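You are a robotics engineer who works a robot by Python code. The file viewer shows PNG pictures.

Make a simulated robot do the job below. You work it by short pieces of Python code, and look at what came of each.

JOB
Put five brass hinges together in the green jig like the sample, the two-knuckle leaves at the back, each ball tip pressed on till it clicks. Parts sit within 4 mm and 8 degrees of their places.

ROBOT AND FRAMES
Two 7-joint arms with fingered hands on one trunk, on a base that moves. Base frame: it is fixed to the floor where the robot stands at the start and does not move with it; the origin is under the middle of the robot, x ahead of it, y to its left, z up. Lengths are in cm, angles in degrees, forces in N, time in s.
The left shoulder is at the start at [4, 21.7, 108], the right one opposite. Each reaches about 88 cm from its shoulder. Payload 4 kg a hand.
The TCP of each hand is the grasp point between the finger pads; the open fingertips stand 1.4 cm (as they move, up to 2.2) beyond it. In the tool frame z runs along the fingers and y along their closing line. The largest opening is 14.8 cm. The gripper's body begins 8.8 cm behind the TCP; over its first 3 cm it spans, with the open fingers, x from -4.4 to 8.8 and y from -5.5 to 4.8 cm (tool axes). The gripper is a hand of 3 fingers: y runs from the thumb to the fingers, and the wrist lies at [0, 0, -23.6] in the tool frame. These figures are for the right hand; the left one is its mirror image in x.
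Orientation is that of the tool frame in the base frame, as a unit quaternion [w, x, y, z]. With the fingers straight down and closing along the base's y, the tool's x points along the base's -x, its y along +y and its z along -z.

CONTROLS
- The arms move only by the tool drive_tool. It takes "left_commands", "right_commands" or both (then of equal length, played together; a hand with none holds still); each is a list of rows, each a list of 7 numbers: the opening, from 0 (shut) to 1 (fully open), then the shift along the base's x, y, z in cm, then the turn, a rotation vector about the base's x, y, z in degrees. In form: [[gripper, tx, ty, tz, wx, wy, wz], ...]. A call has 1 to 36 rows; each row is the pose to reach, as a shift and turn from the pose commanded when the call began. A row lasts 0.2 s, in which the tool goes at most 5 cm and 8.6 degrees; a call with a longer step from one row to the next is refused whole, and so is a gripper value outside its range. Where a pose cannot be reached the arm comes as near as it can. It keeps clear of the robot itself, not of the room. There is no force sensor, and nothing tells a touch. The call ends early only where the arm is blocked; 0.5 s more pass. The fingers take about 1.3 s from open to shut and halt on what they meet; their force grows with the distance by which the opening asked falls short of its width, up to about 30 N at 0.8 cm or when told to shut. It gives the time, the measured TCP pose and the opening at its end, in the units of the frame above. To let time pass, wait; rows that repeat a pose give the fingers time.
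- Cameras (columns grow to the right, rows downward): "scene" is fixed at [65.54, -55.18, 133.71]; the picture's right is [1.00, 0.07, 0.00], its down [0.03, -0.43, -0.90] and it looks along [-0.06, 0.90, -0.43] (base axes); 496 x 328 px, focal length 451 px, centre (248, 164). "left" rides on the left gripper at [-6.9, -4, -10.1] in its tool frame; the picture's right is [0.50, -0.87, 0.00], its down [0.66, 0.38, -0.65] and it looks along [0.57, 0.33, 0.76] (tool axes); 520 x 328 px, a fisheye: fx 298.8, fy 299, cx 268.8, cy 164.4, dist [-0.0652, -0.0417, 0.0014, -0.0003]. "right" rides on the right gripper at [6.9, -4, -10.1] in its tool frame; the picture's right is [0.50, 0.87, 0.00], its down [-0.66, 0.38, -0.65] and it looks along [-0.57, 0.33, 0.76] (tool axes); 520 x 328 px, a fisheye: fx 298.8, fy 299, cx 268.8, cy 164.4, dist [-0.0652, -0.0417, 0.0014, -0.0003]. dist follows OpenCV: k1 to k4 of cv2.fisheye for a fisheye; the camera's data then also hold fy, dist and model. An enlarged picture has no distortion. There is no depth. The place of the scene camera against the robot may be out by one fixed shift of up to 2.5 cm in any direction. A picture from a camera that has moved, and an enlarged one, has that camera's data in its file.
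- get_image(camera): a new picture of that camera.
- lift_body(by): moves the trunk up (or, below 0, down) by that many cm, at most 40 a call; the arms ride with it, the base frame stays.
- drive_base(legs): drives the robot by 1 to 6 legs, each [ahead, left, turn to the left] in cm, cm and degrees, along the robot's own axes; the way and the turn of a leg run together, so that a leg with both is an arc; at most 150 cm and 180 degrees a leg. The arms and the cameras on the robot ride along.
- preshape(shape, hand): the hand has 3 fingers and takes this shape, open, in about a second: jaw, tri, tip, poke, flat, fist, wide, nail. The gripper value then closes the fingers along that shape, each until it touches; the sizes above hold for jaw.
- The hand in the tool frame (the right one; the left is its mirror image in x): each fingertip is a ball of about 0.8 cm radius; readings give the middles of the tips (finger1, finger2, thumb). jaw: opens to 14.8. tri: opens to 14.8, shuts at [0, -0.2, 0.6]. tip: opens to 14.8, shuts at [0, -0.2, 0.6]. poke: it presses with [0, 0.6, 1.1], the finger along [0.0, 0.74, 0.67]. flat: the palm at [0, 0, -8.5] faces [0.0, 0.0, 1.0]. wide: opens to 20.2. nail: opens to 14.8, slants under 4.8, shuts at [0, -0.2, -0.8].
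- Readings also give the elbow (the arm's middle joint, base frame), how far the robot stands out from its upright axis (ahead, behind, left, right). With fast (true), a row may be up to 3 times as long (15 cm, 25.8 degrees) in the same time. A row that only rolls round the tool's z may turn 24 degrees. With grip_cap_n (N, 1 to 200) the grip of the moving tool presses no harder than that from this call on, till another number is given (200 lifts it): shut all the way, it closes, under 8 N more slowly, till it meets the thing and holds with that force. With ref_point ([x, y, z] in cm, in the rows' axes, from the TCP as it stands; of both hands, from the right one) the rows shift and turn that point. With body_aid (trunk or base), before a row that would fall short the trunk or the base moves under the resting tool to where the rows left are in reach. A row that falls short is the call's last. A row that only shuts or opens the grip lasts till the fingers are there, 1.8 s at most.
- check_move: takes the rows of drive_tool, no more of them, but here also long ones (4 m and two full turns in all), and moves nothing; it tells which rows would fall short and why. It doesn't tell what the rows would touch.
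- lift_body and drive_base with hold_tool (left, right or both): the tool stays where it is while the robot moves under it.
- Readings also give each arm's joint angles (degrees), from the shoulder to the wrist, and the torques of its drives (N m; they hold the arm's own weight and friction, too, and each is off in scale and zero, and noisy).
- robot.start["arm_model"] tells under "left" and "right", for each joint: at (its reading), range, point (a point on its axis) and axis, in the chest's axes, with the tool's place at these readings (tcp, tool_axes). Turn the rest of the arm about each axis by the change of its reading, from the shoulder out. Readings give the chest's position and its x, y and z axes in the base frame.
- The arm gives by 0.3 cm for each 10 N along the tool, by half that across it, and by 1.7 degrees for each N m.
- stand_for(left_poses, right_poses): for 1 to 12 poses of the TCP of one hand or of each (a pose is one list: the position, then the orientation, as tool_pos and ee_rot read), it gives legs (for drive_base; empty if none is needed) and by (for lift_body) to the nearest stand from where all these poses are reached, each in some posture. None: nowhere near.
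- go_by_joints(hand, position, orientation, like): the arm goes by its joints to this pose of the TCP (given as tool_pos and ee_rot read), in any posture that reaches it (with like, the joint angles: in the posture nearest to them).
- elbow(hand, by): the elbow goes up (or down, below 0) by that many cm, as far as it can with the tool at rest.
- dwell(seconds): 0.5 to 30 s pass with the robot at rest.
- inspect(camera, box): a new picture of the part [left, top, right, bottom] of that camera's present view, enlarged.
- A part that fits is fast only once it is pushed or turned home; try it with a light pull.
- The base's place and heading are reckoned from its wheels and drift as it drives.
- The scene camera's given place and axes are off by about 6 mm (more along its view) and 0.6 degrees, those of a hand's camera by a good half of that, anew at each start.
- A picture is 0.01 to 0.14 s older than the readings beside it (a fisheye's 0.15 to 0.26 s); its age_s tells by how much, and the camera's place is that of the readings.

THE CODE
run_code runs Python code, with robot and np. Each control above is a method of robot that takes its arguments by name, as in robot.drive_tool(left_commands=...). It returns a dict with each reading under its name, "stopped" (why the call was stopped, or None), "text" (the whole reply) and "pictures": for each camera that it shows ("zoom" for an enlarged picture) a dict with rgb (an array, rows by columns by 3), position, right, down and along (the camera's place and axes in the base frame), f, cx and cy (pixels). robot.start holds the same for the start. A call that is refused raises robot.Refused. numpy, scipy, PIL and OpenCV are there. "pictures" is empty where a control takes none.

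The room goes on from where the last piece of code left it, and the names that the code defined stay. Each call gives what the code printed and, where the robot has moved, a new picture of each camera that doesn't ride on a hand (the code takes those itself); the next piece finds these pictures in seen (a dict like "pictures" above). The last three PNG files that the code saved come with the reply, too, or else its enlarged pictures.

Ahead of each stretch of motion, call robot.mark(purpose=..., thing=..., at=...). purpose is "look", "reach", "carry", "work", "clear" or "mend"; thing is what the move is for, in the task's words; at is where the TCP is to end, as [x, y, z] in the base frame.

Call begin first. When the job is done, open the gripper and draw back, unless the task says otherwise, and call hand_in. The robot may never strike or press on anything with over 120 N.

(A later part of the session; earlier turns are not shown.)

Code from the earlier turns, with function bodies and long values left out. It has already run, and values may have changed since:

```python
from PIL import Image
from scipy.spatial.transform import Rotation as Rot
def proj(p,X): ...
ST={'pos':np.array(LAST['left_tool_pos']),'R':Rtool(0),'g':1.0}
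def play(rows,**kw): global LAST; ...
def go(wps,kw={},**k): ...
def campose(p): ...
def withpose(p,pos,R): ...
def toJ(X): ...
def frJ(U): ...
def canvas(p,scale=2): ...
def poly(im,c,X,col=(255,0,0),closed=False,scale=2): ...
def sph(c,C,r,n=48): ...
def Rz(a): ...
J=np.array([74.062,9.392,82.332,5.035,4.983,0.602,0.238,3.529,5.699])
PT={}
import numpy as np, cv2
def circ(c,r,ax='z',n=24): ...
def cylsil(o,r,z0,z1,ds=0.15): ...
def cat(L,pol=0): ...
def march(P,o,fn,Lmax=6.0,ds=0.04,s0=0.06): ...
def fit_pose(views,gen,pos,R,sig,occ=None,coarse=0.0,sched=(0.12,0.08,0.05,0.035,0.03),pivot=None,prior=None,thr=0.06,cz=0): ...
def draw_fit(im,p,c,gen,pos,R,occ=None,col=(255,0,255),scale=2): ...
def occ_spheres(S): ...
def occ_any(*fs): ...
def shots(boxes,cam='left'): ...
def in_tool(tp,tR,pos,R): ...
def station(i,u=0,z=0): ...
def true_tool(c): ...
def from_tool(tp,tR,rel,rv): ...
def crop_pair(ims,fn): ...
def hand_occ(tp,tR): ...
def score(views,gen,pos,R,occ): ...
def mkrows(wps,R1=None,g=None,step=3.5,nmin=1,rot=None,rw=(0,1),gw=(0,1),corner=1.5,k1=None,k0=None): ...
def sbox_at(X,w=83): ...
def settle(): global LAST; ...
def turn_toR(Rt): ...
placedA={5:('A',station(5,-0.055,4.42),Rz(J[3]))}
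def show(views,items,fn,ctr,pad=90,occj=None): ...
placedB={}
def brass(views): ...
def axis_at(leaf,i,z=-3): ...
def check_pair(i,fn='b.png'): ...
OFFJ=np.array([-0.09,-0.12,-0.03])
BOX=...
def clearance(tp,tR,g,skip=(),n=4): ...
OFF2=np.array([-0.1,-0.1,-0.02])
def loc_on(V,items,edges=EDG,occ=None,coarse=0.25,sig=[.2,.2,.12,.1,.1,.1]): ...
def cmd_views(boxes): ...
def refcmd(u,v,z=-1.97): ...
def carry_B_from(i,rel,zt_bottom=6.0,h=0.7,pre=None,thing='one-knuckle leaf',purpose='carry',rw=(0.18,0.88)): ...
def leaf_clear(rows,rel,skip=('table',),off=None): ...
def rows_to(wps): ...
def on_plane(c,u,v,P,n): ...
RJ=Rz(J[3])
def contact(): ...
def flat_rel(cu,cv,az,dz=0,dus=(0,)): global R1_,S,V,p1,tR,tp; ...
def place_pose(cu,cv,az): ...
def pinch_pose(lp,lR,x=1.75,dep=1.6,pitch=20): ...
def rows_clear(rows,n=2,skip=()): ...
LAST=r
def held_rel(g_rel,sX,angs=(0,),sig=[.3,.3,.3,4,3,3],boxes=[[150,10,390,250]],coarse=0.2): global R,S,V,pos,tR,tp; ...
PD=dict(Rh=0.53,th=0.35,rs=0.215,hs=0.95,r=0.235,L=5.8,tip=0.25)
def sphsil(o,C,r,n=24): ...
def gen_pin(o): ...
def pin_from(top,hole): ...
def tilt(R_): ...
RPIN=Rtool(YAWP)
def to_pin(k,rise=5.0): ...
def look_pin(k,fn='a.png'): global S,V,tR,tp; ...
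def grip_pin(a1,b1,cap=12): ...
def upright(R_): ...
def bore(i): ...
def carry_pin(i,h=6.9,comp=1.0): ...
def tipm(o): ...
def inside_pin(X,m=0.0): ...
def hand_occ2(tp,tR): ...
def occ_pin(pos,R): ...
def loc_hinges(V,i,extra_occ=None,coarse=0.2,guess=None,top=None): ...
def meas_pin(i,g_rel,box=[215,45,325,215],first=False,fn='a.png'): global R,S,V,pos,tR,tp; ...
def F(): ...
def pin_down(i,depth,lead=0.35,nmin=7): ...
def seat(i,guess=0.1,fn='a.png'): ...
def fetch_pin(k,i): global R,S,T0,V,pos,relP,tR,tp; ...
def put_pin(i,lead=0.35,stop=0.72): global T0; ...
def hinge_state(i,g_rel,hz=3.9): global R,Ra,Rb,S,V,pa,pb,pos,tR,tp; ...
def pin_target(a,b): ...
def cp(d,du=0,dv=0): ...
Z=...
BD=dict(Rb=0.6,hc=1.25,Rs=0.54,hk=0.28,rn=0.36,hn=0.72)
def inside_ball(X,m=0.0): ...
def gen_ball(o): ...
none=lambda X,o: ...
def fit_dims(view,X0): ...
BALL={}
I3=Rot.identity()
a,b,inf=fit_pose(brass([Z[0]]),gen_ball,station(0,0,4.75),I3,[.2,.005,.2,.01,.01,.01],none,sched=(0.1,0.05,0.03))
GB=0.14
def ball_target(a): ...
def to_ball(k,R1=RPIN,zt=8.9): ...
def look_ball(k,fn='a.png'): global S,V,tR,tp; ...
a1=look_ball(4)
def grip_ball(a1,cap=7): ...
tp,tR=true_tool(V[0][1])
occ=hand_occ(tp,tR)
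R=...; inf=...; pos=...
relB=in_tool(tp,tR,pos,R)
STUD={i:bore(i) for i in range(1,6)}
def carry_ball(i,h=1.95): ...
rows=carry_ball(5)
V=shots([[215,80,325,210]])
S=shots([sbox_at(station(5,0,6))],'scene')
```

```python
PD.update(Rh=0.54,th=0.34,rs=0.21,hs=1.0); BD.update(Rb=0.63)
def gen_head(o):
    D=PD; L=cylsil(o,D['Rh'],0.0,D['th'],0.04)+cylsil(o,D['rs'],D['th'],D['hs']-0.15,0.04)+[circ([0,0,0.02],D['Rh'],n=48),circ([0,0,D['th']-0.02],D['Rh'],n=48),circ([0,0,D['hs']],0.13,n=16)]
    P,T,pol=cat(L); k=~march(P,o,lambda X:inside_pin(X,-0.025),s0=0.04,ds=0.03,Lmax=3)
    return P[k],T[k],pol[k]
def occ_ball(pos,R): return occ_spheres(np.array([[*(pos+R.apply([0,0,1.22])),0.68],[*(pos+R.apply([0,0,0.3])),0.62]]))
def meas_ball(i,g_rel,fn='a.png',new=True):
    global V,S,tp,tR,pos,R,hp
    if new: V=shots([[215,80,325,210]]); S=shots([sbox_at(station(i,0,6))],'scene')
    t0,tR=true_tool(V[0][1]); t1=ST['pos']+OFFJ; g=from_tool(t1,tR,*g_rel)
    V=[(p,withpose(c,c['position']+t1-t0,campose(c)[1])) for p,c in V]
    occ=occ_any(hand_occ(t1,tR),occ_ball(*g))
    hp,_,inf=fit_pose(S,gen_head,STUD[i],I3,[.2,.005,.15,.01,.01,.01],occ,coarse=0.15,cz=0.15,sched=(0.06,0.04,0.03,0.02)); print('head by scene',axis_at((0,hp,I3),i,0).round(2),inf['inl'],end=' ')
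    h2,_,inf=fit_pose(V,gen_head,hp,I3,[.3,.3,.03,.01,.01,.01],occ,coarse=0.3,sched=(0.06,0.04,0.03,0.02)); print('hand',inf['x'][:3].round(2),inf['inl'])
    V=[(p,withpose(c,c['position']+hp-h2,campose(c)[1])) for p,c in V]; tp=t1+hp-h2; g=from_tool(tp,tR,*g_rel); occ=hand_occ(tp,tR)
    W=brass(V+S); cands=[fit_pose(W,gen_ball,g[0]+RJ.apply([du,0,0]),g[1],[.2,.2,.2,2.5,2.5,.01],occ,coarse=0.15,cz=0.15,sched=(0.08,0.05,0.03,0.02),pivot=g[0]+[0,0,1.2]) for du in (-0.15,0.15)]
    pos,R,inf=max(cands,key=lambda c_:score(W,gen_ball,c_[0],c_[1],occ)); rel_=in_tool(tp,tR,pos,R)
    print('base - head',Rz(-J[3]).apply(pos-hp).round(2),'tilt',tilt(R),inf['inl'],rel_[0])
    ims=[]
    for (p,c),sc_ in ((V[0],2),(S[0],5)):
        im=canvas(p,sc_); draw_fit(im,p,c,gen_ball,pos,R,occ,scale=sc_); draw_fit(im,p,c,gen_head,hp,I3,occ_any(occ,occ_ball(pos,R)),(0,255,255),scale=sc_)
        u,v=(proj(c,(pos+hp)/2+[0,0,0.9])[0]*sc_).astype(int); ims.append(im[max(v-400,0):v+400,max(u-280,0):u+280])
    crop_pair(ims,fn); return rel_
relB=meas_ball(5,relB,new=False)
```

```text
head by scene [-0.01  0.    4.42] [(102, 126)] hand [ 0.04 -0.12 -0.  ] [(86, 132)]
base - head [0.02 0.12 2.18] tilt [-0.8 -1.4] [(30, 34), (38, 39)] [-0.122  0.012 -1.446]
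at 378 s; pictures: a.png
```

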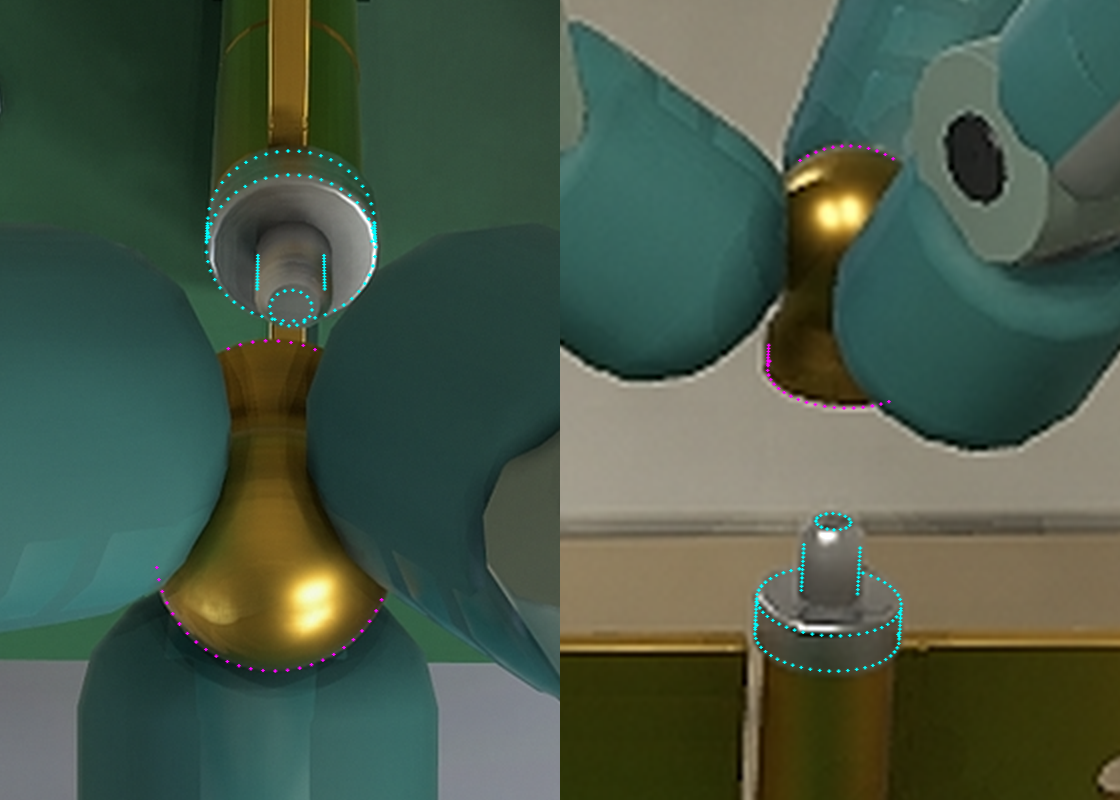

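```python
def ball_down(i,h=0.6):
    d=hp-pos; robot.mark(purpose='carry',thing='ball tip',at=(ST['pos']+d+[0,0,0.35]).tolist())
    go([ST['pos']+d+[0,0,1.3],ST['pos']+d+[0,0,h]],nmin=6,corner=0.12,k0=3,k1=2.5)
def ball_height(i,guess,fn='a.png',side=None):
    global S
    S=shots([sbox_at(station(i,0,5.5))],'scene'); occ=hand_occ(ST['pos']+OFFJ,ST['R']); W=brass(S)
    cands=[fit_pose(W,gen_ball,hp+[0,0,guess+dz],I3,[.2,.005,.3,.01,2,.01],occ,sched=(0.08,0.05,0.03,0.02),pivot=hp+[0,0,guess+1.2]) for dz in (-0.2,0,0.2,0.4)]
    a,b,inf=max(cands,key=lambda c_:score(W,gen_ball,c_[0],c_[1],occ)); print('ball base',axis_at((0,a,b),i,0).round(2),'over head',round(a[2]-hp[2],2),tilt(b),inf['inl'])
    p,c=S[0]; im=canvas(p,5); im2=im.copy(); draw_fit(im2,p,c,gen_ball,a,b,occ,scale=5); u,v=(proj(c,hp+[0,0,0.8])[0]*5).astype(int)
    ims=[im[v-330:v+330,u-230:u+230],im2[v-330:v+330,u-230:u+230]]
    if side: ims.append(cv2.resize(canvas(shots([[225,110,315,200]])[0][0]),(660,660),interpolation=cv2.INTER_AREA))
    crop_pair(ims,fn); return a
ball_down(5); settle(); print(F(),LAST['left_fingertips']); ball_height(5,0.6,side=True)
```

```text
t=379.8 stop=None cmd=[72.03 34.27 88.66] read-cmd=[-0.29 -0.1   0.08] rot=[ 0.   -0.   -0.04] w=1.1 q=[ 106   69 -100  123 -119  111  -38]
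[0.1 0.  0.4] [[-0.96, 0.47, 0.55], [1.02, 0.49, 0.39], [0.03, -1.17, 0.46]]
ball base [ 0.01 -0.    5.  ] over head 0.58 [ 0.8 -0.1] [(38, 41)]
at 380 s; pictures: scene, a.png
```

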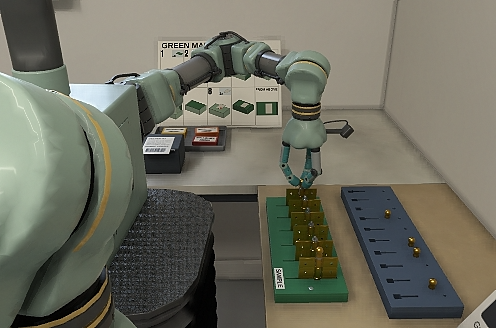

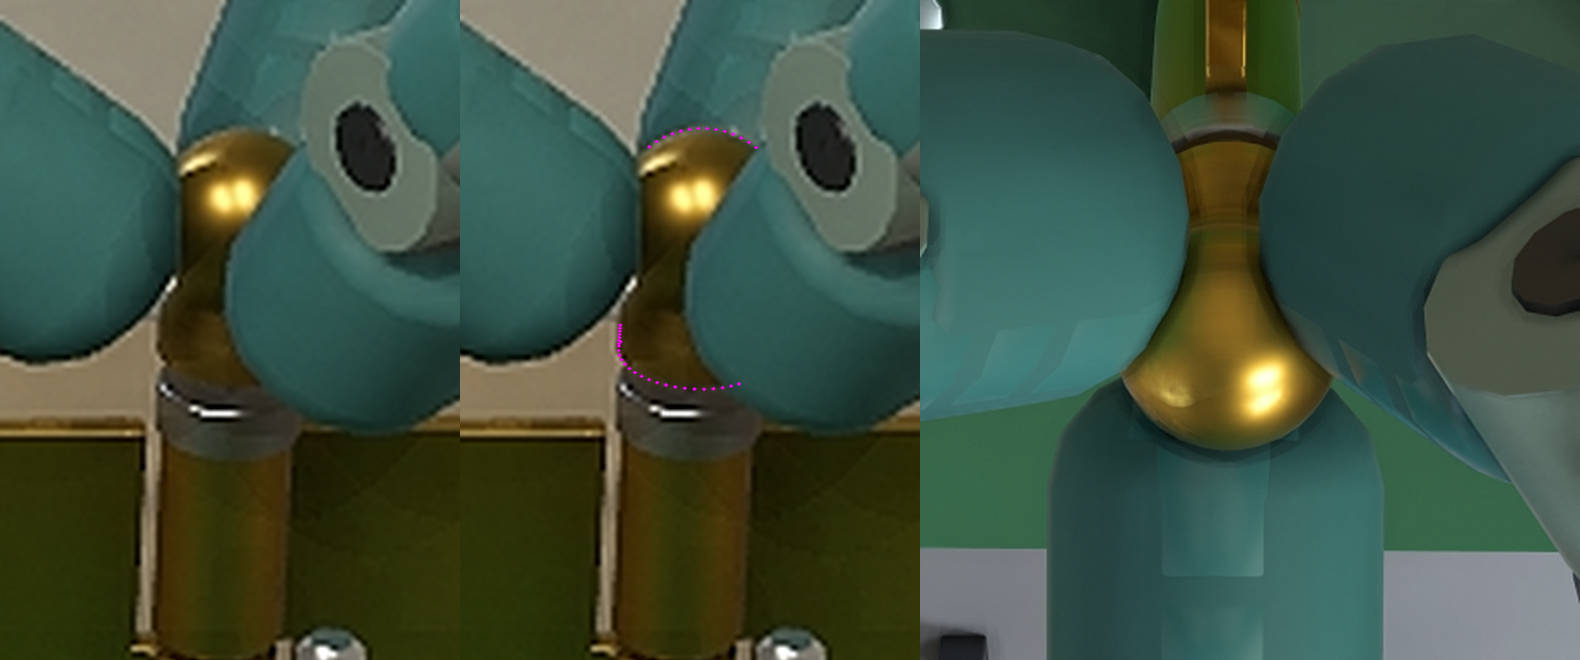

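```python
T0=LAST['left_joint torques']; robot.mark(purpose='work',thing='ball tip',at=(ST['pos']+[0,0,-0.25]).tolist())
go([ST['pos']+[0,0,-0.5]],nmin=3,kw=dict(grip_cap_n=22)); settle(); print(F(),LAST['left_fingertips']); ball_height(5,0.4,side=True)
```

```text
t=381.5 stop=None cmd=[72.03 34.27 88.16] read-cmd=[-0.25  0.07  0.32] rot=[-0.07 -0.14 -0.04] w=1.12 q=[ 105   69 -100  123 -119  110  -37]
[-0.8  0.9  5.5] [[-0.96, 0.47, 0.55], [1.02, 0.49, 0.39], [-0.04, -1.15, 0.34]]
ball base [ 0.01 -0.    4.77] over head 0.35 [ 0.6 -0.1] [(34, 38)]
at 382 s; pictures: scene, a.png
```

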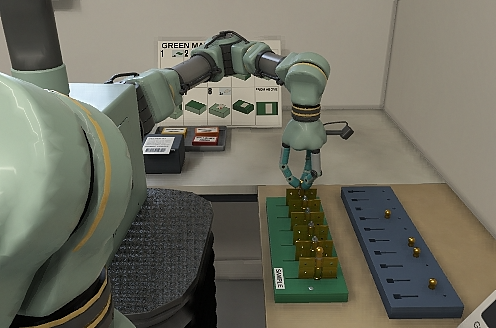

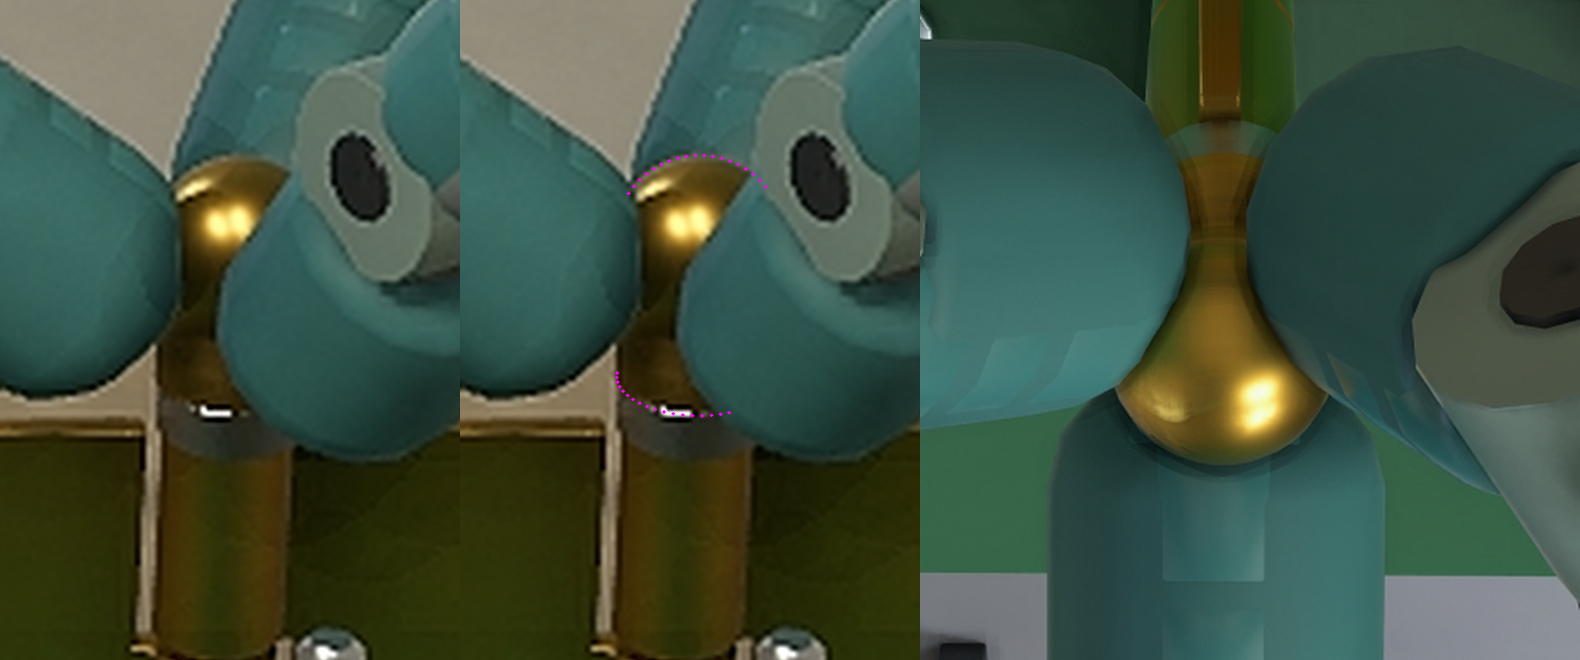

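```python
go([ST['pos']+[0,0,-0.85]],nmin=4); settle(); print(F(),LAST['left_fingertips']); ball_height(5,0.35,side=True)
```

```text
t=383.1 stop=None cmd=[72.03 34.27 87.31] read-cmd=[-0.16 -0.06  0.56] rot=[-0.04 -0.25  0.1 ] w=1.24 q=[ 105   69 -102  123 -119  108  -36]
[-1.   0.7 12.7] [[-0.91, 0.51, 0.45], [1.02, 0.64, 0.4], [0.0, -1.01, 0.3]]
ball base [ 0.1  -0.01  4.73] over head 0.31 [ 0. -0.] [(28, 39)]
at 384 s; pictures: scene, a.png
```

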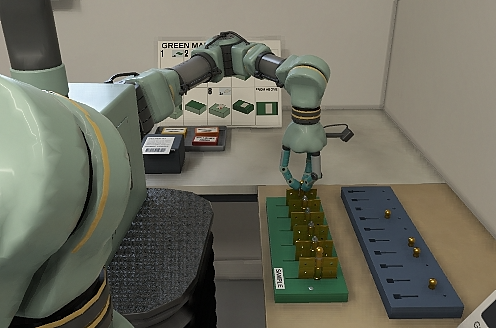

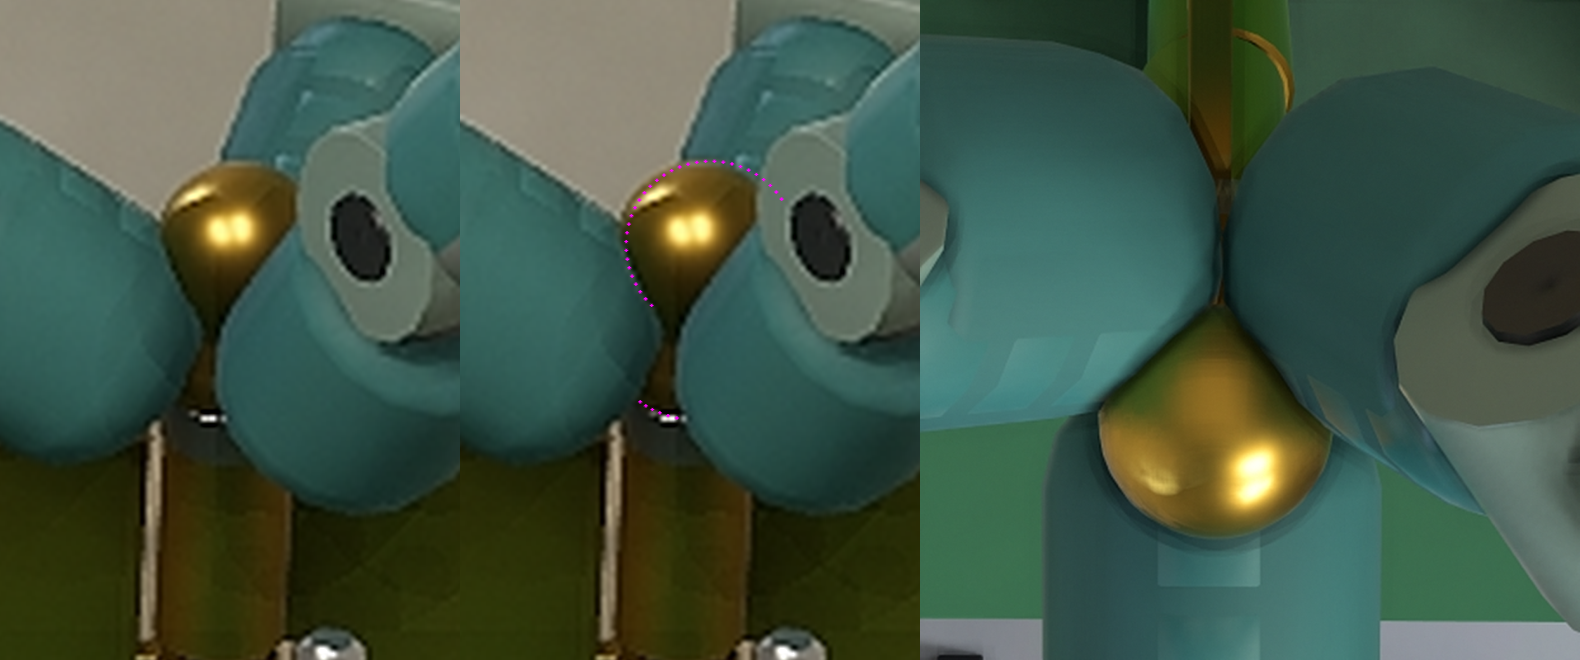

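```python
go([ST['pos']+[0,0,-0.5]],nmin=3); f=F(); print(f,LAST['left_fingertips'])
S1=shots([sbox_at(station(5,0,5.5))],'scene')
up=0.03*f[2]+0.6
go([ST['pos']+[0,0,up]],nmin=4); settle(); print(F(),LAST['left_fingertips']); ball_height(5,0.8,side=True)
p,c=S1[0]; u,v=(proj(c,hp+[0,0,0.8])[0]*5).astype(int); Image.fromarray(canvas(p,5)[v-330:v+330,u-230:u+230]).save('b.png')
```

```text
t=384.7 stop=None cmd=[72.03 34.27 86.81] read-cmd=[-0.23  0.    0.96] rot=[-0.11 -0.4  -0.04] w=1.25 q=[ 105   69 -102  123 -119  108  -36]
[-1.   1.1 20.6] [[-0.87, 0.26, 0.37], [1.02, 0.64, 0.4], [0.0, -1.01, 0.3]]
t=385.9 stop=None cmd=[72.03 34.27 88.03] read-cmd=[-0.21  0.01  0.15] rot=[-0.11 -0.03  0.1 ] w=1.27 q=[ 106   69 -101  123 -118  109  -36]
[-0.2  0.5  0.1] [[-1.0, -0.16, 0.4], [0.54, 0.84, 0.39], [0.04, -0.88, 0.26]]
ball base [ 0.1  -0.01  5.18] over head 0.76 [-1.3  0.1] [(34, 46)]
at 387 s; pictures: scene, a.png, b.png
```

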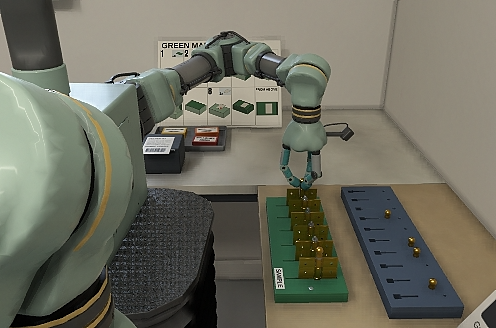

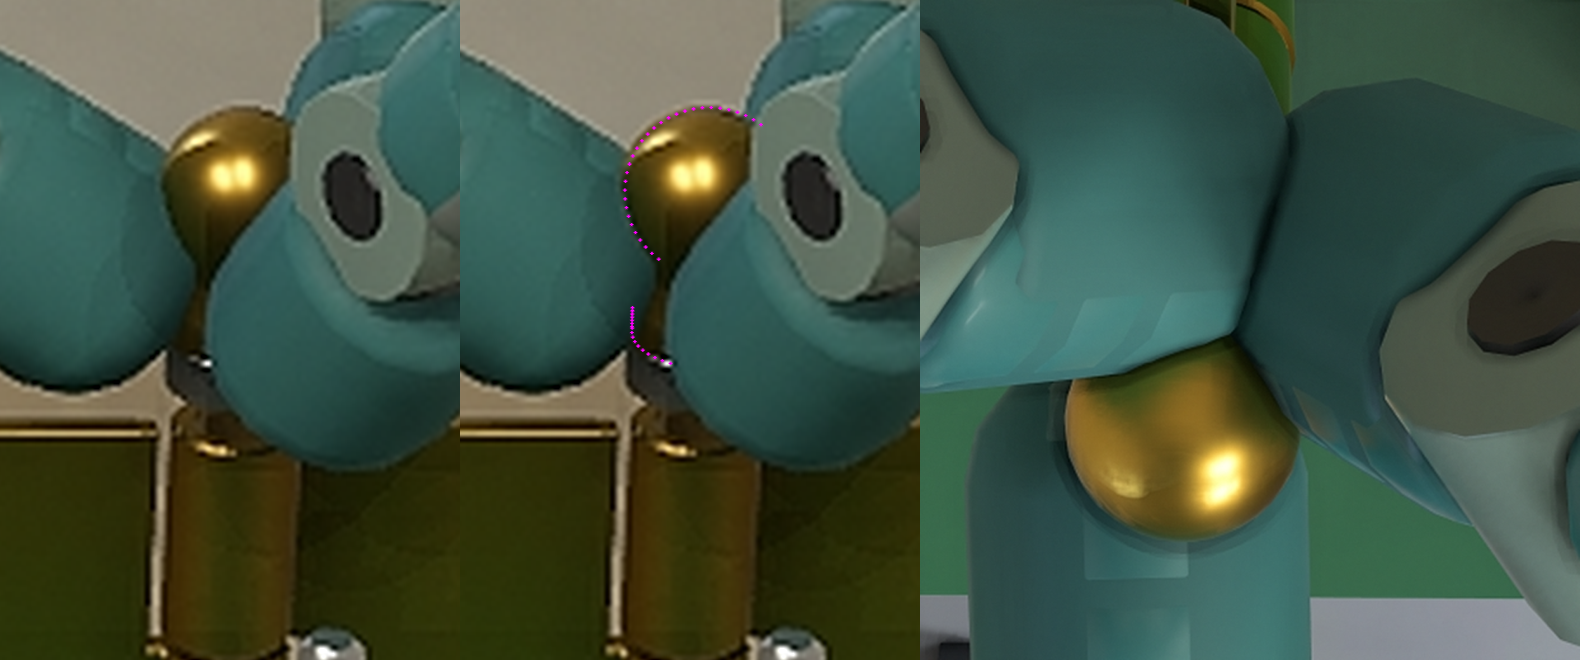

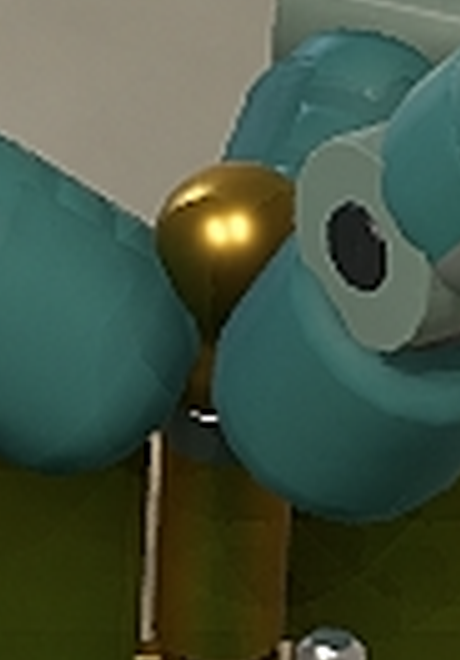

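```python
def seat_and_release(i,down):
    rows=mkrows([ST['pos']+[0,0,-down]],nmin=3); rows.append([GB]+rows[-1][1:])
    robot.mark(purpose='clear',thing='ball tip',at=(ST['pos']+[0,0,-down]).tolist())
    play(rows); print(F()); BOX[f'k{i}']=([-0.63,i*J[4]-0.63,0],[0.63,i*J[4]+0.63,6.65])
seat_and_release(5,0.47)
rows=to_ball(3,zt=9.6); print([clearance(ST['pos']+OFF2+r_[1:4],Rot.from_rotvec(np.radians(r_[4:]))*ST['R'],r_[0],n=1)[0] for r_ in rows])
ball_height(5,0.35,side=True)
```

```text
t=388.4 stop=None cmd=[72.03 34.27 87.56] read-cmd=[-0.28  0.04  0.14] rot=[-0.07 -0.14 -0.15] w=1.99 q=[ 105   69 -102  123 -119  108  -36]
[ 0.8 -0.6  2.1]
[('h5', -0.18), ('k5', 0.2), ('k5', 1.49), ('k5', 2.22), ('k5', 4.58), ('h4', 6.05), ('ball3', 6.42), ('ball3', 5.52), ('ball3', 3.39), ('ball3', 1.59), ('ball3', 0.87), ('ball3', 0.76)]
ball base [ 0.09 -0.01  4.81] over head 0.39 [ 0.7 -0.1] [(46, 54)]
at 388 s; pictures: scene, a.png
```

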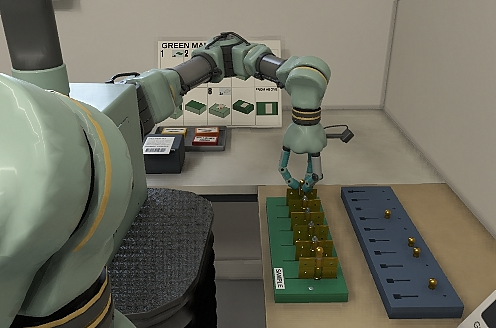

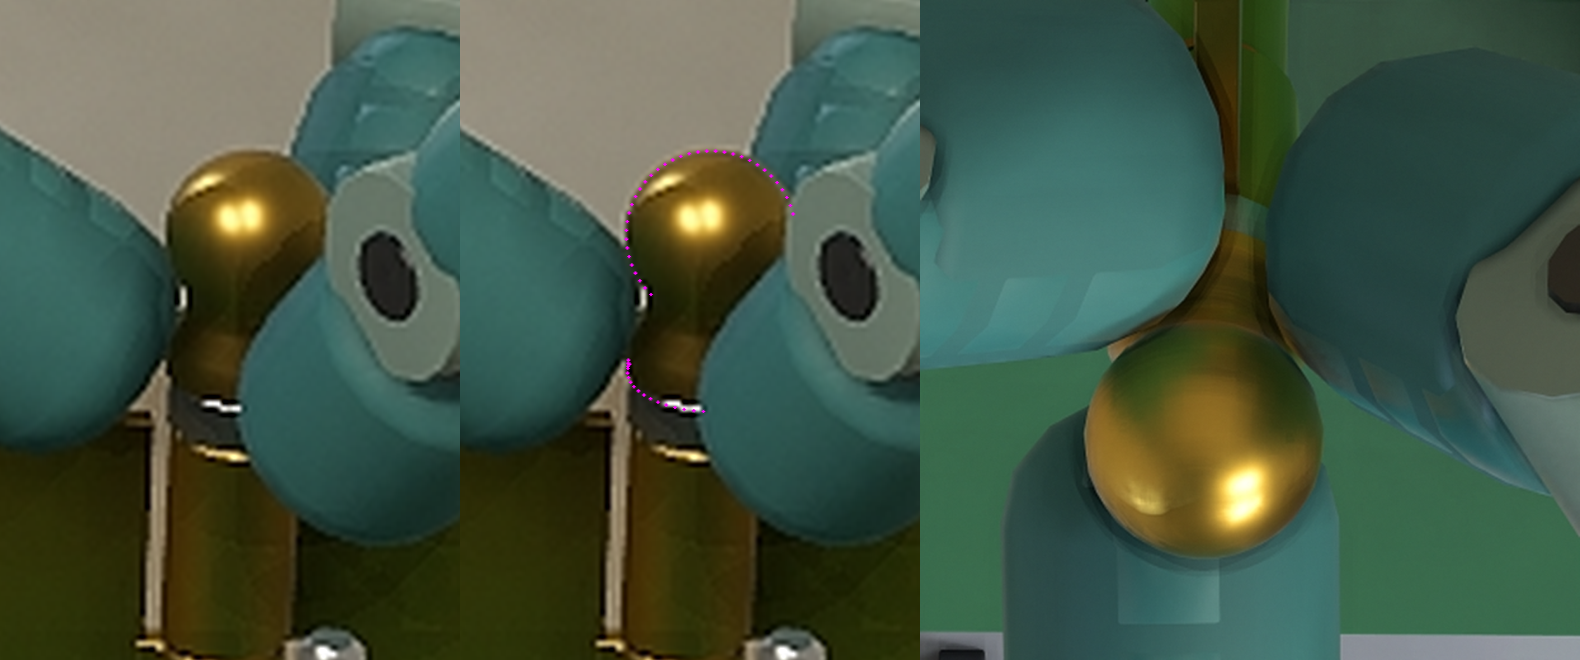

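```python
r=robot.get_image(camera='left'); print(r.get('left_fingertips'),LAST['left_fingertips']); ball_height(5,0.35,side=True)
```

```text
None [[-1.32, 0.09, 0.28], [0.94, 0.87, 0.33], [0.01, -1.32, 0.27]]
ball base [ 0.09 -0.01  4.81] over head 0.4 [ 0.5 -0. ] [(44, 55)]
at 388 s; pictures: a.png
```

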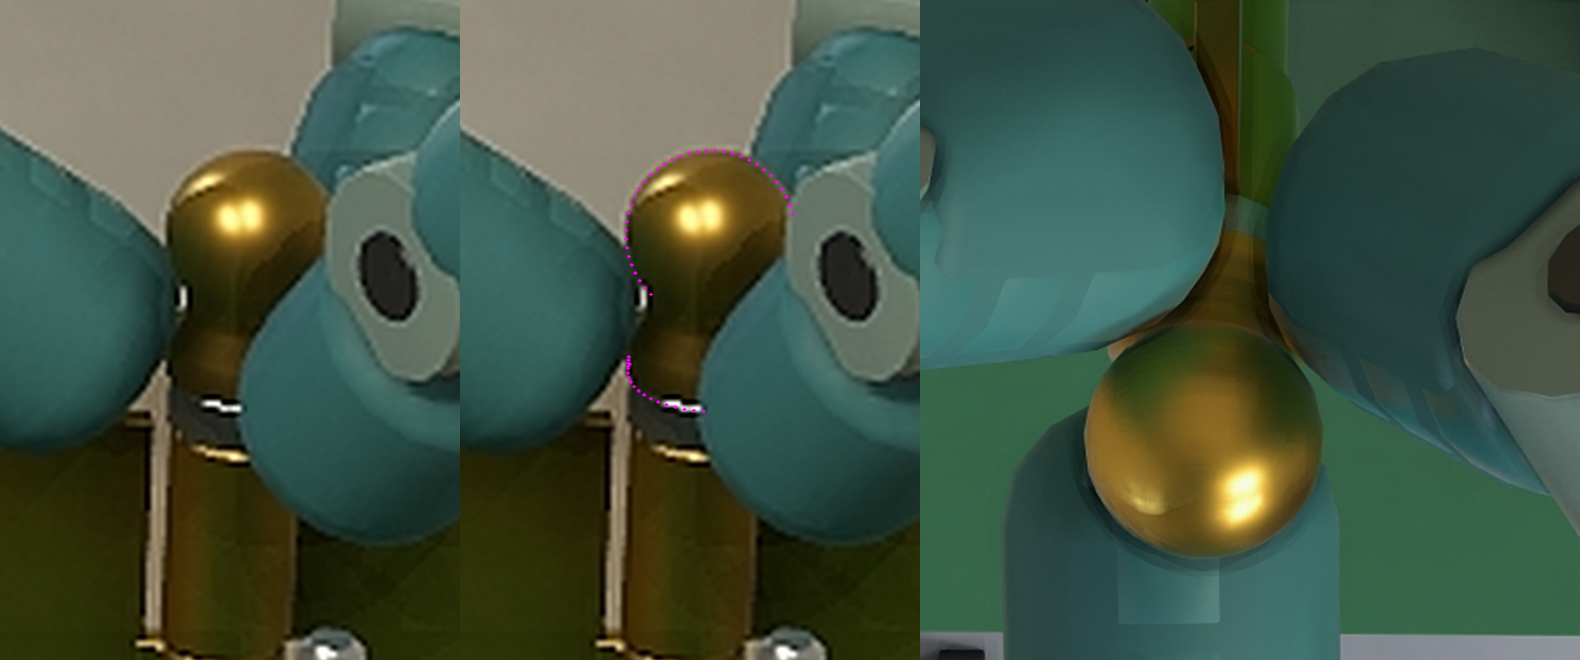

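```python
play([[0.24,0,0,0,0,0,0]]); print(F(),LAST['left_fingertips']); settle(); print(F(),LAST['left_fingertips'],LAST['left_grip_width']); ball_height(5,0.35,side=True)
```

```text
t=389.6 stop=None cmd=[72.03 34.27 87.56] read-cmd=[-0.2  -0.06  0.4 ] rot=[-0.14  0.07  0.1 ] w=3.65 q=[ 105   69 -101  123 -118  109  -37]
[0.6 0.1 8. ] [[-2.21, 1.15, 0.59], [2.57, 1.47, 0.6], [0.03, -2.57, 0.59]]
[-1.3  0.1 10.4] [[-2.21, 1.15, 0.59], [2.46, 1.42, 0.71], [0.03, -2.57, 0.59]] 3.44
ball base [-0.15  0.01  4.75] over head 0.34 [ 0.1 -0. ] [(85, 90)]
at 390 s; pictures: scene, a.png
```

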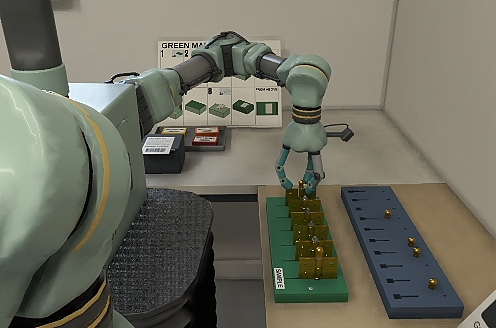

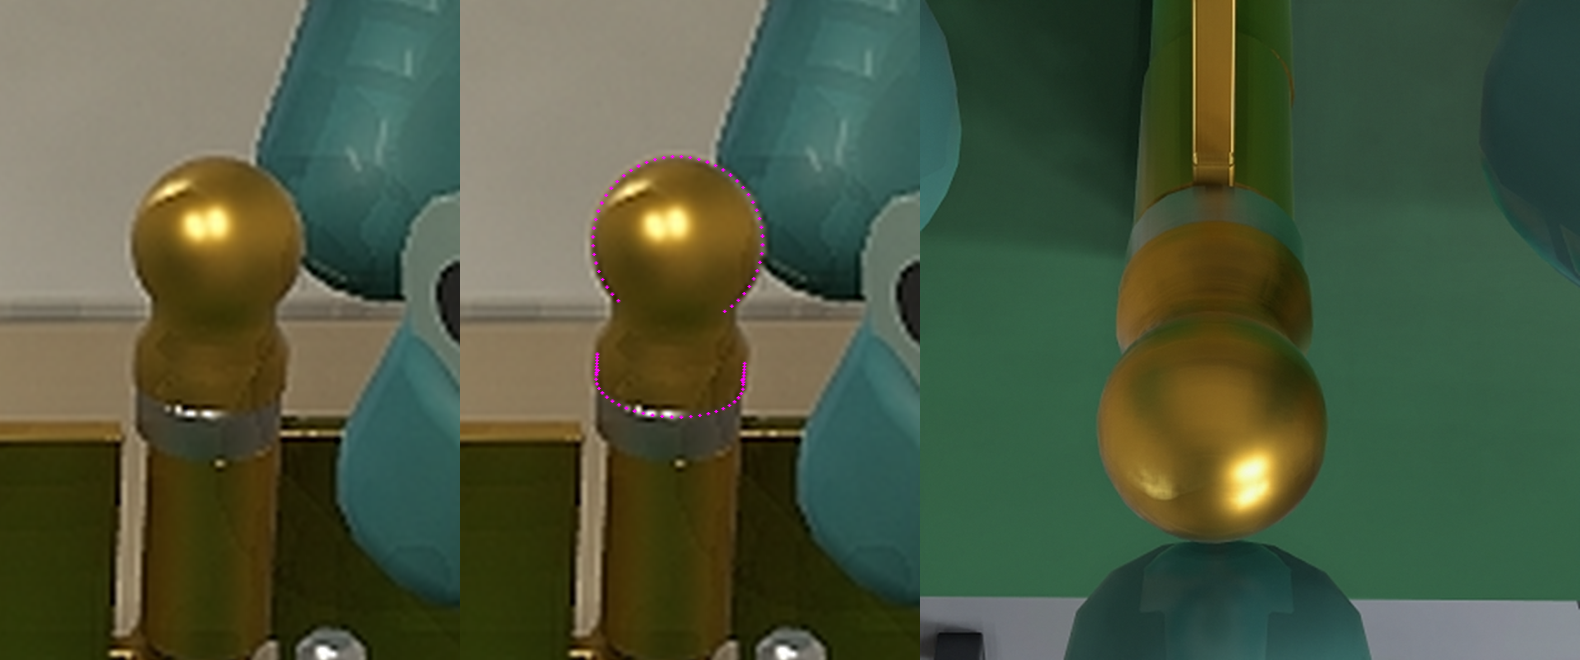

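```python
rows=to_ball(3,zt=9.6); play(rows); settle()
a1=look_ball(3)
placedA[5],placedB[5]=check_pair(5)
```

```text
t=393.1 stop=None cmd=[90.36 29.84 86.33] read-cmd=[-0.37 -0.12  0.13] rot=[-0.11 -0.03 -0.04] w=1.97 q=[  98   42 -100   81 -116  104  -50]
ball in hand view [18.08 18.88  0.52] [ 0.09 -0.07  0.02 -0.   -0.   -0.  ] [(62, 84)]
A [(110, 165)] top [-0.085  0.008  4.382] bottom knuckle [-0.076  0.01  -1.618] bottom outer [ 3.329  0.019 -1.613] tilt [ 0.02 -0.09  0.16]
B [(156, 188)] top [-0.2    0.024  4.383] bottom knuckle [-0.176  0.029 -1.617] bottom outer [-3.581  0.039 -1.63 ] tilt [ 0.04 -0.23 -0.18]
at 394 s; pictures: scene, a.png, b.png
```

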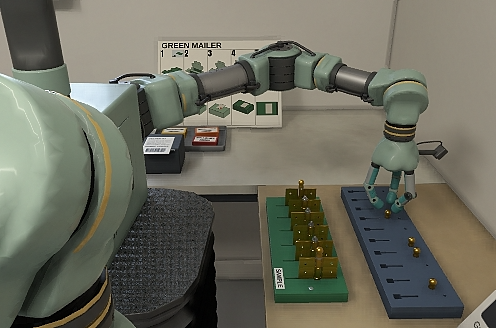

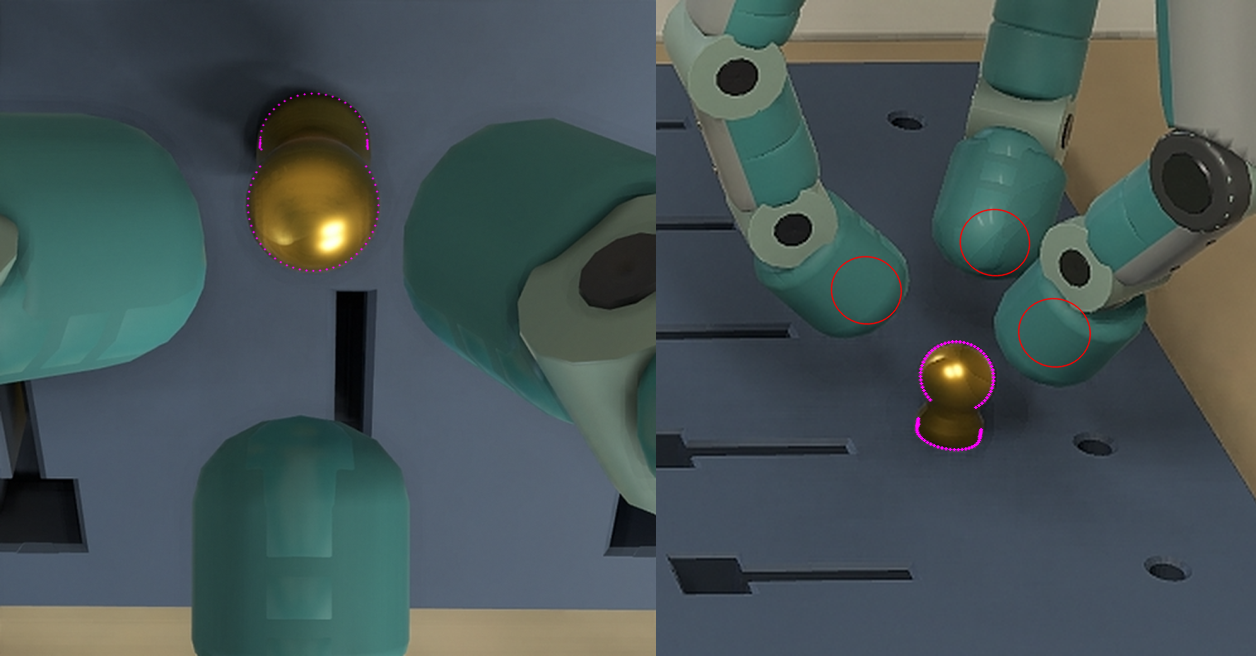

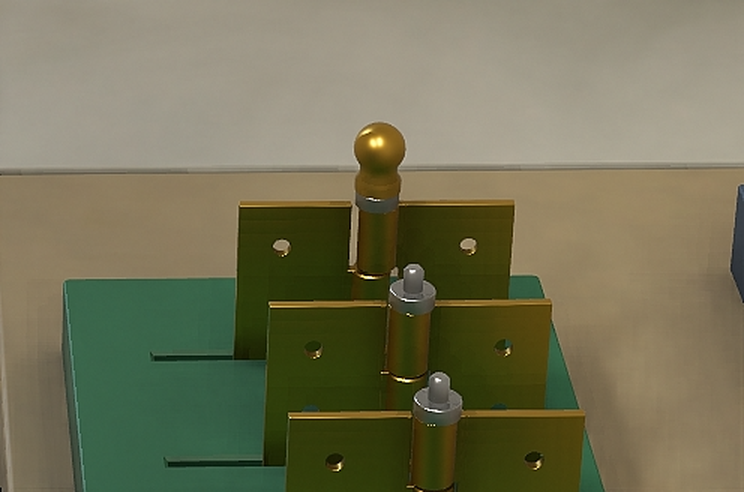

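```python
def bring_ball(k,i,a1):
    global V,S,tp,tR,pos,R,relB,T0
    grip_ball(a1*0.8+BALL[k]*0.2); assert 0.9<LAST['left_grip_width']<1.45
    V=cmd_views([[225,120,315,210]]); tp,tR=true_tool(V[0][1]); occ=hand_occ(tp,tR)
    pos,R,inf=fit_pose(brass(V),gen_ball,a1,I3,[.2,.2,.03,1,1,.01],occ,coarse=0.1,sched=(0.08,0.05,0.03,0.02),pivot=a1+[0,0,1.2]); relB=in_tool(tp,tR,pos,R); print(toJ(pos).round(2),tilt(R),inf['inl'],relB)
    show(V,[(gen_ball,pos,R,occ,(255,0,255))],'b.png',pos+np.array([[0,0,0],[0,0,2]]),pad=250)
    del BOX[f'ball{k}']; play(carry_ball(i,h=1.85),grip_cap_n=14); settle(); T0=LAST['left_joint torques']; print(LAST['left_fingertips'])
    relB=meas_ball(i,relB)
bring_ball(3,4,a1)
```

```text
t=396.0 stop=None cmd=[90.43 29.79 84.35] read-cmd=[-0.18  0.11  0.01] rot=[-0.11 -0.03  0.1 ] w=0.85 q=[  96   42 -100   80 -116  102  -49]
[[-1.12, 0.66, 0.56], [1.0, 0.6, 0.62], [-0.01, -1.21, 0.62]] 0.91
[17.91 18.88  0.52] [ 0. -0.] [(26, 43)] (array([-0.132,  0.07 , -1.641]), array([ 1.200e-01,  1.000e-02, -3.503e+01]))
t=399.4 stop=None cmd=[72.53 29.36 90.14] read-cmd=[-0.22  0.01  0.02] rot=[-0.07 -0.14  0.1 ] w=0.82 q=[ 105   62  -97  124 -117  111  -29]
[[-1.05, 0.57, 0.48], [1.0, 0.6, 0.62], [-0.01, -1.21, 0.62]]
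head by scene [ 0.1  -0.01  4.43] [(91, 126)] hand [-0.09 -0.08 -0.01] [(78, 113)]
base - head [0.19 0.09 2.01] tilt [-2.3 -0.8] [(37, 38), (38, 42)] [ 0.006  0.009 -1.501]
at 400 s; pictures: scene, b.png, a.png
```

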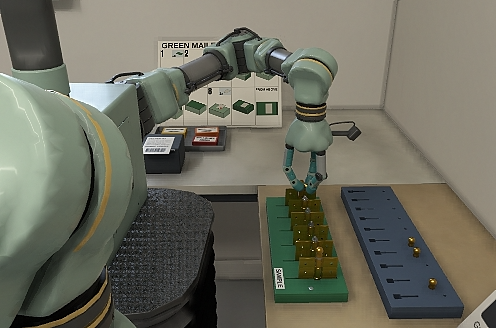

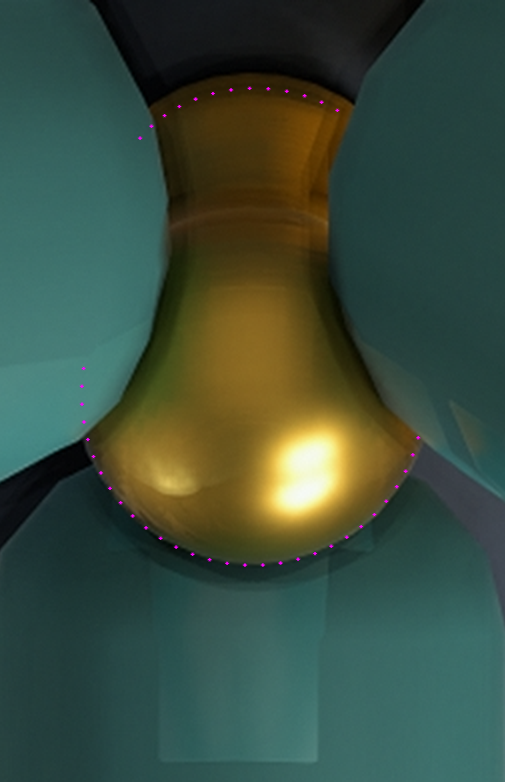

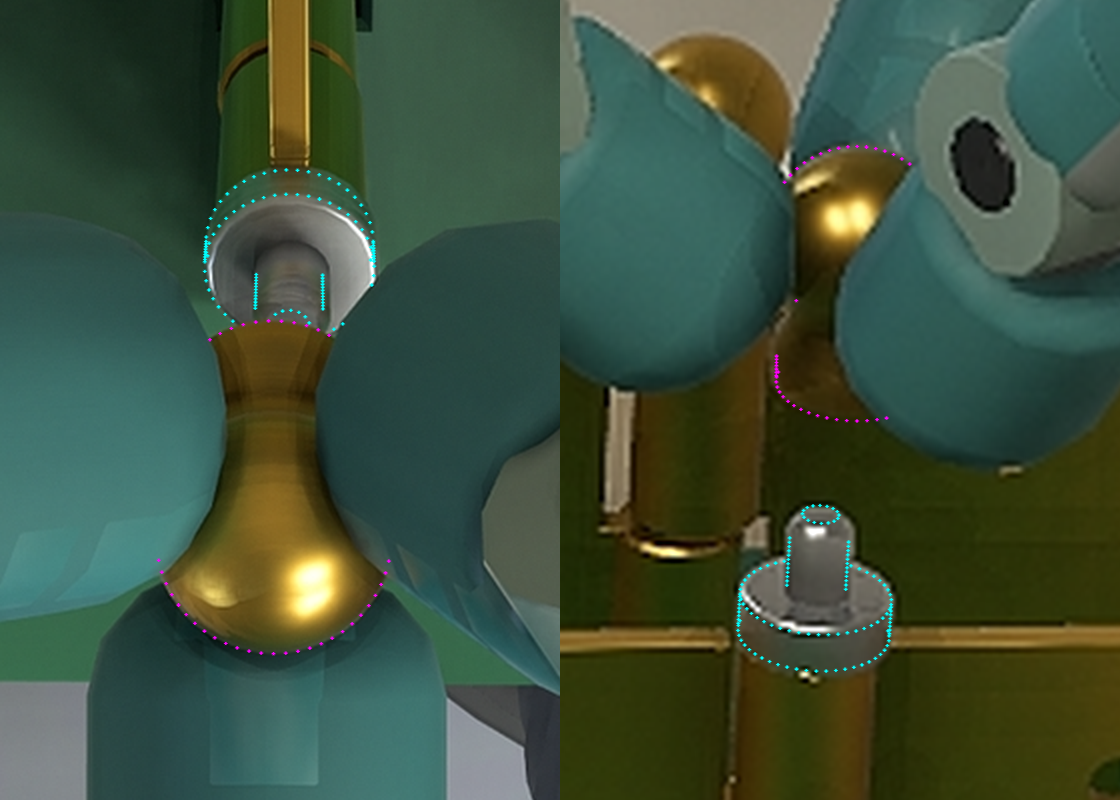

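```python
def press_ball(i):
    global T0,pos
    pos=pos+RJ.apply([tilt(R)[0]*0.01,0,0])
    ball_down(i); f=F(); print('on the stud',f)
    if np.linalg.norm(f)>2.5: print('not on'); ball_height(i,0.8,side=True); return
    T0=LAST['left_joint torques']; robot.mark(purpose='work',thing='ball tip',at=(ST['pos']+[0,0,-0.8]).tolist())
    go([ST['pos']+[0,0,-1.8]],nmin=6,kw=dict(grip_cap_n=20)); f=F(); print('press',f,LAST['left_fingertips'])
    go([ST['pos']+[0,0,0.03*f[2]+0.58]],nmin=4); print('pull',F(),LAST['left_fingertips']); ball_height(i,0.8,side=False)
press_ball(4)
```

```text
t=401.2 stop=None cmd=[72.37 29.26 88.72] read-cmd=[-0.21 -0.    0.12] rot=[-0.11 -0.03 -0.04] w=0.82 q=[ 103   62  -97  125 -118  109  -28]
on the stud [-0.4  0.1  1.3]
t=402.6 stop=None cmd=[72.37 29.26 86.92] read-cmd=[-0.21 -0.14  0.85] rot=[-0.12 -0.4   0.1 ] w=1.02 q=[ 102   62  -97  125 -119  108  -26]
press [-1.6  0.3 17.3] [[-0.72, 0.73, 0.26], [0.8, 0.47, 0.42], [-0.07, -1.01, 0.54]]
t=403.9 stop=None cmd=[72.37 29.26 88.02] read-cmd=[-0.34 -0.03  0.12] rot=[-0.07 -0.14 -0.04] w=0.96 q=[ 102   62  -97  126 -118  108  -27]
pull [ 0.7 -0.7 -2. ] [[-0.84, 0.53, 0.38], [0.8, 0.47, 0.42], [-0.07, -1.01, 0.54]]
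ball base [ 0.08 -0.01  4.93] over head 0.5 [-0.1  0. ] [(7, 28)]
at 404 s; pictures: scene, a.png
```

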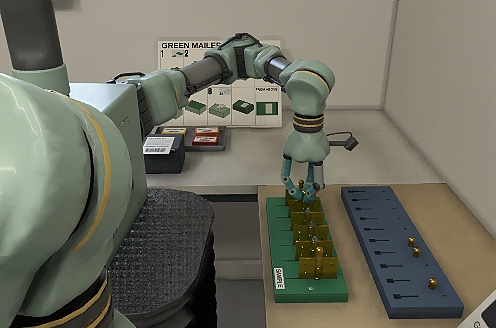

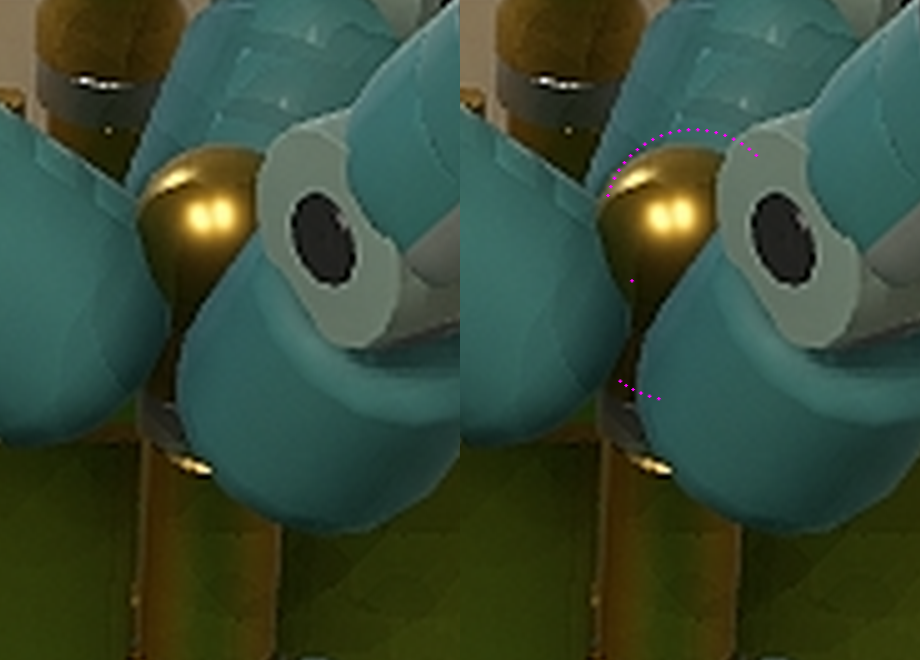

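```python
go([ST['pos']+[0,0,0.4]],nmin=3); settle(); print('pull',F(),LAST['left_fingertips']); ball_height(4,0.7,side=True)
```

```text
t=404.9 stop=None cmd=[72.37 29.26 88.42] read-cmd=[-0.21 -0.09  0.15] rot=[-0.07 -0.14 -0.04] w=0.95 q=[ 103   62  -97  125 -118  109  -27]
pull [ 0.2 -0.7 -0.7] [[-0.84, 0.53, 0.38], [0.81, 0.42, 0.45], [0.04, -1.3, 0.54]]
ball base [ 0.1  -0.01  5.16] over head 0.72 [-0.7  0.1] [(22, 28)]
at 406 s; pictures: scene, a.png
```

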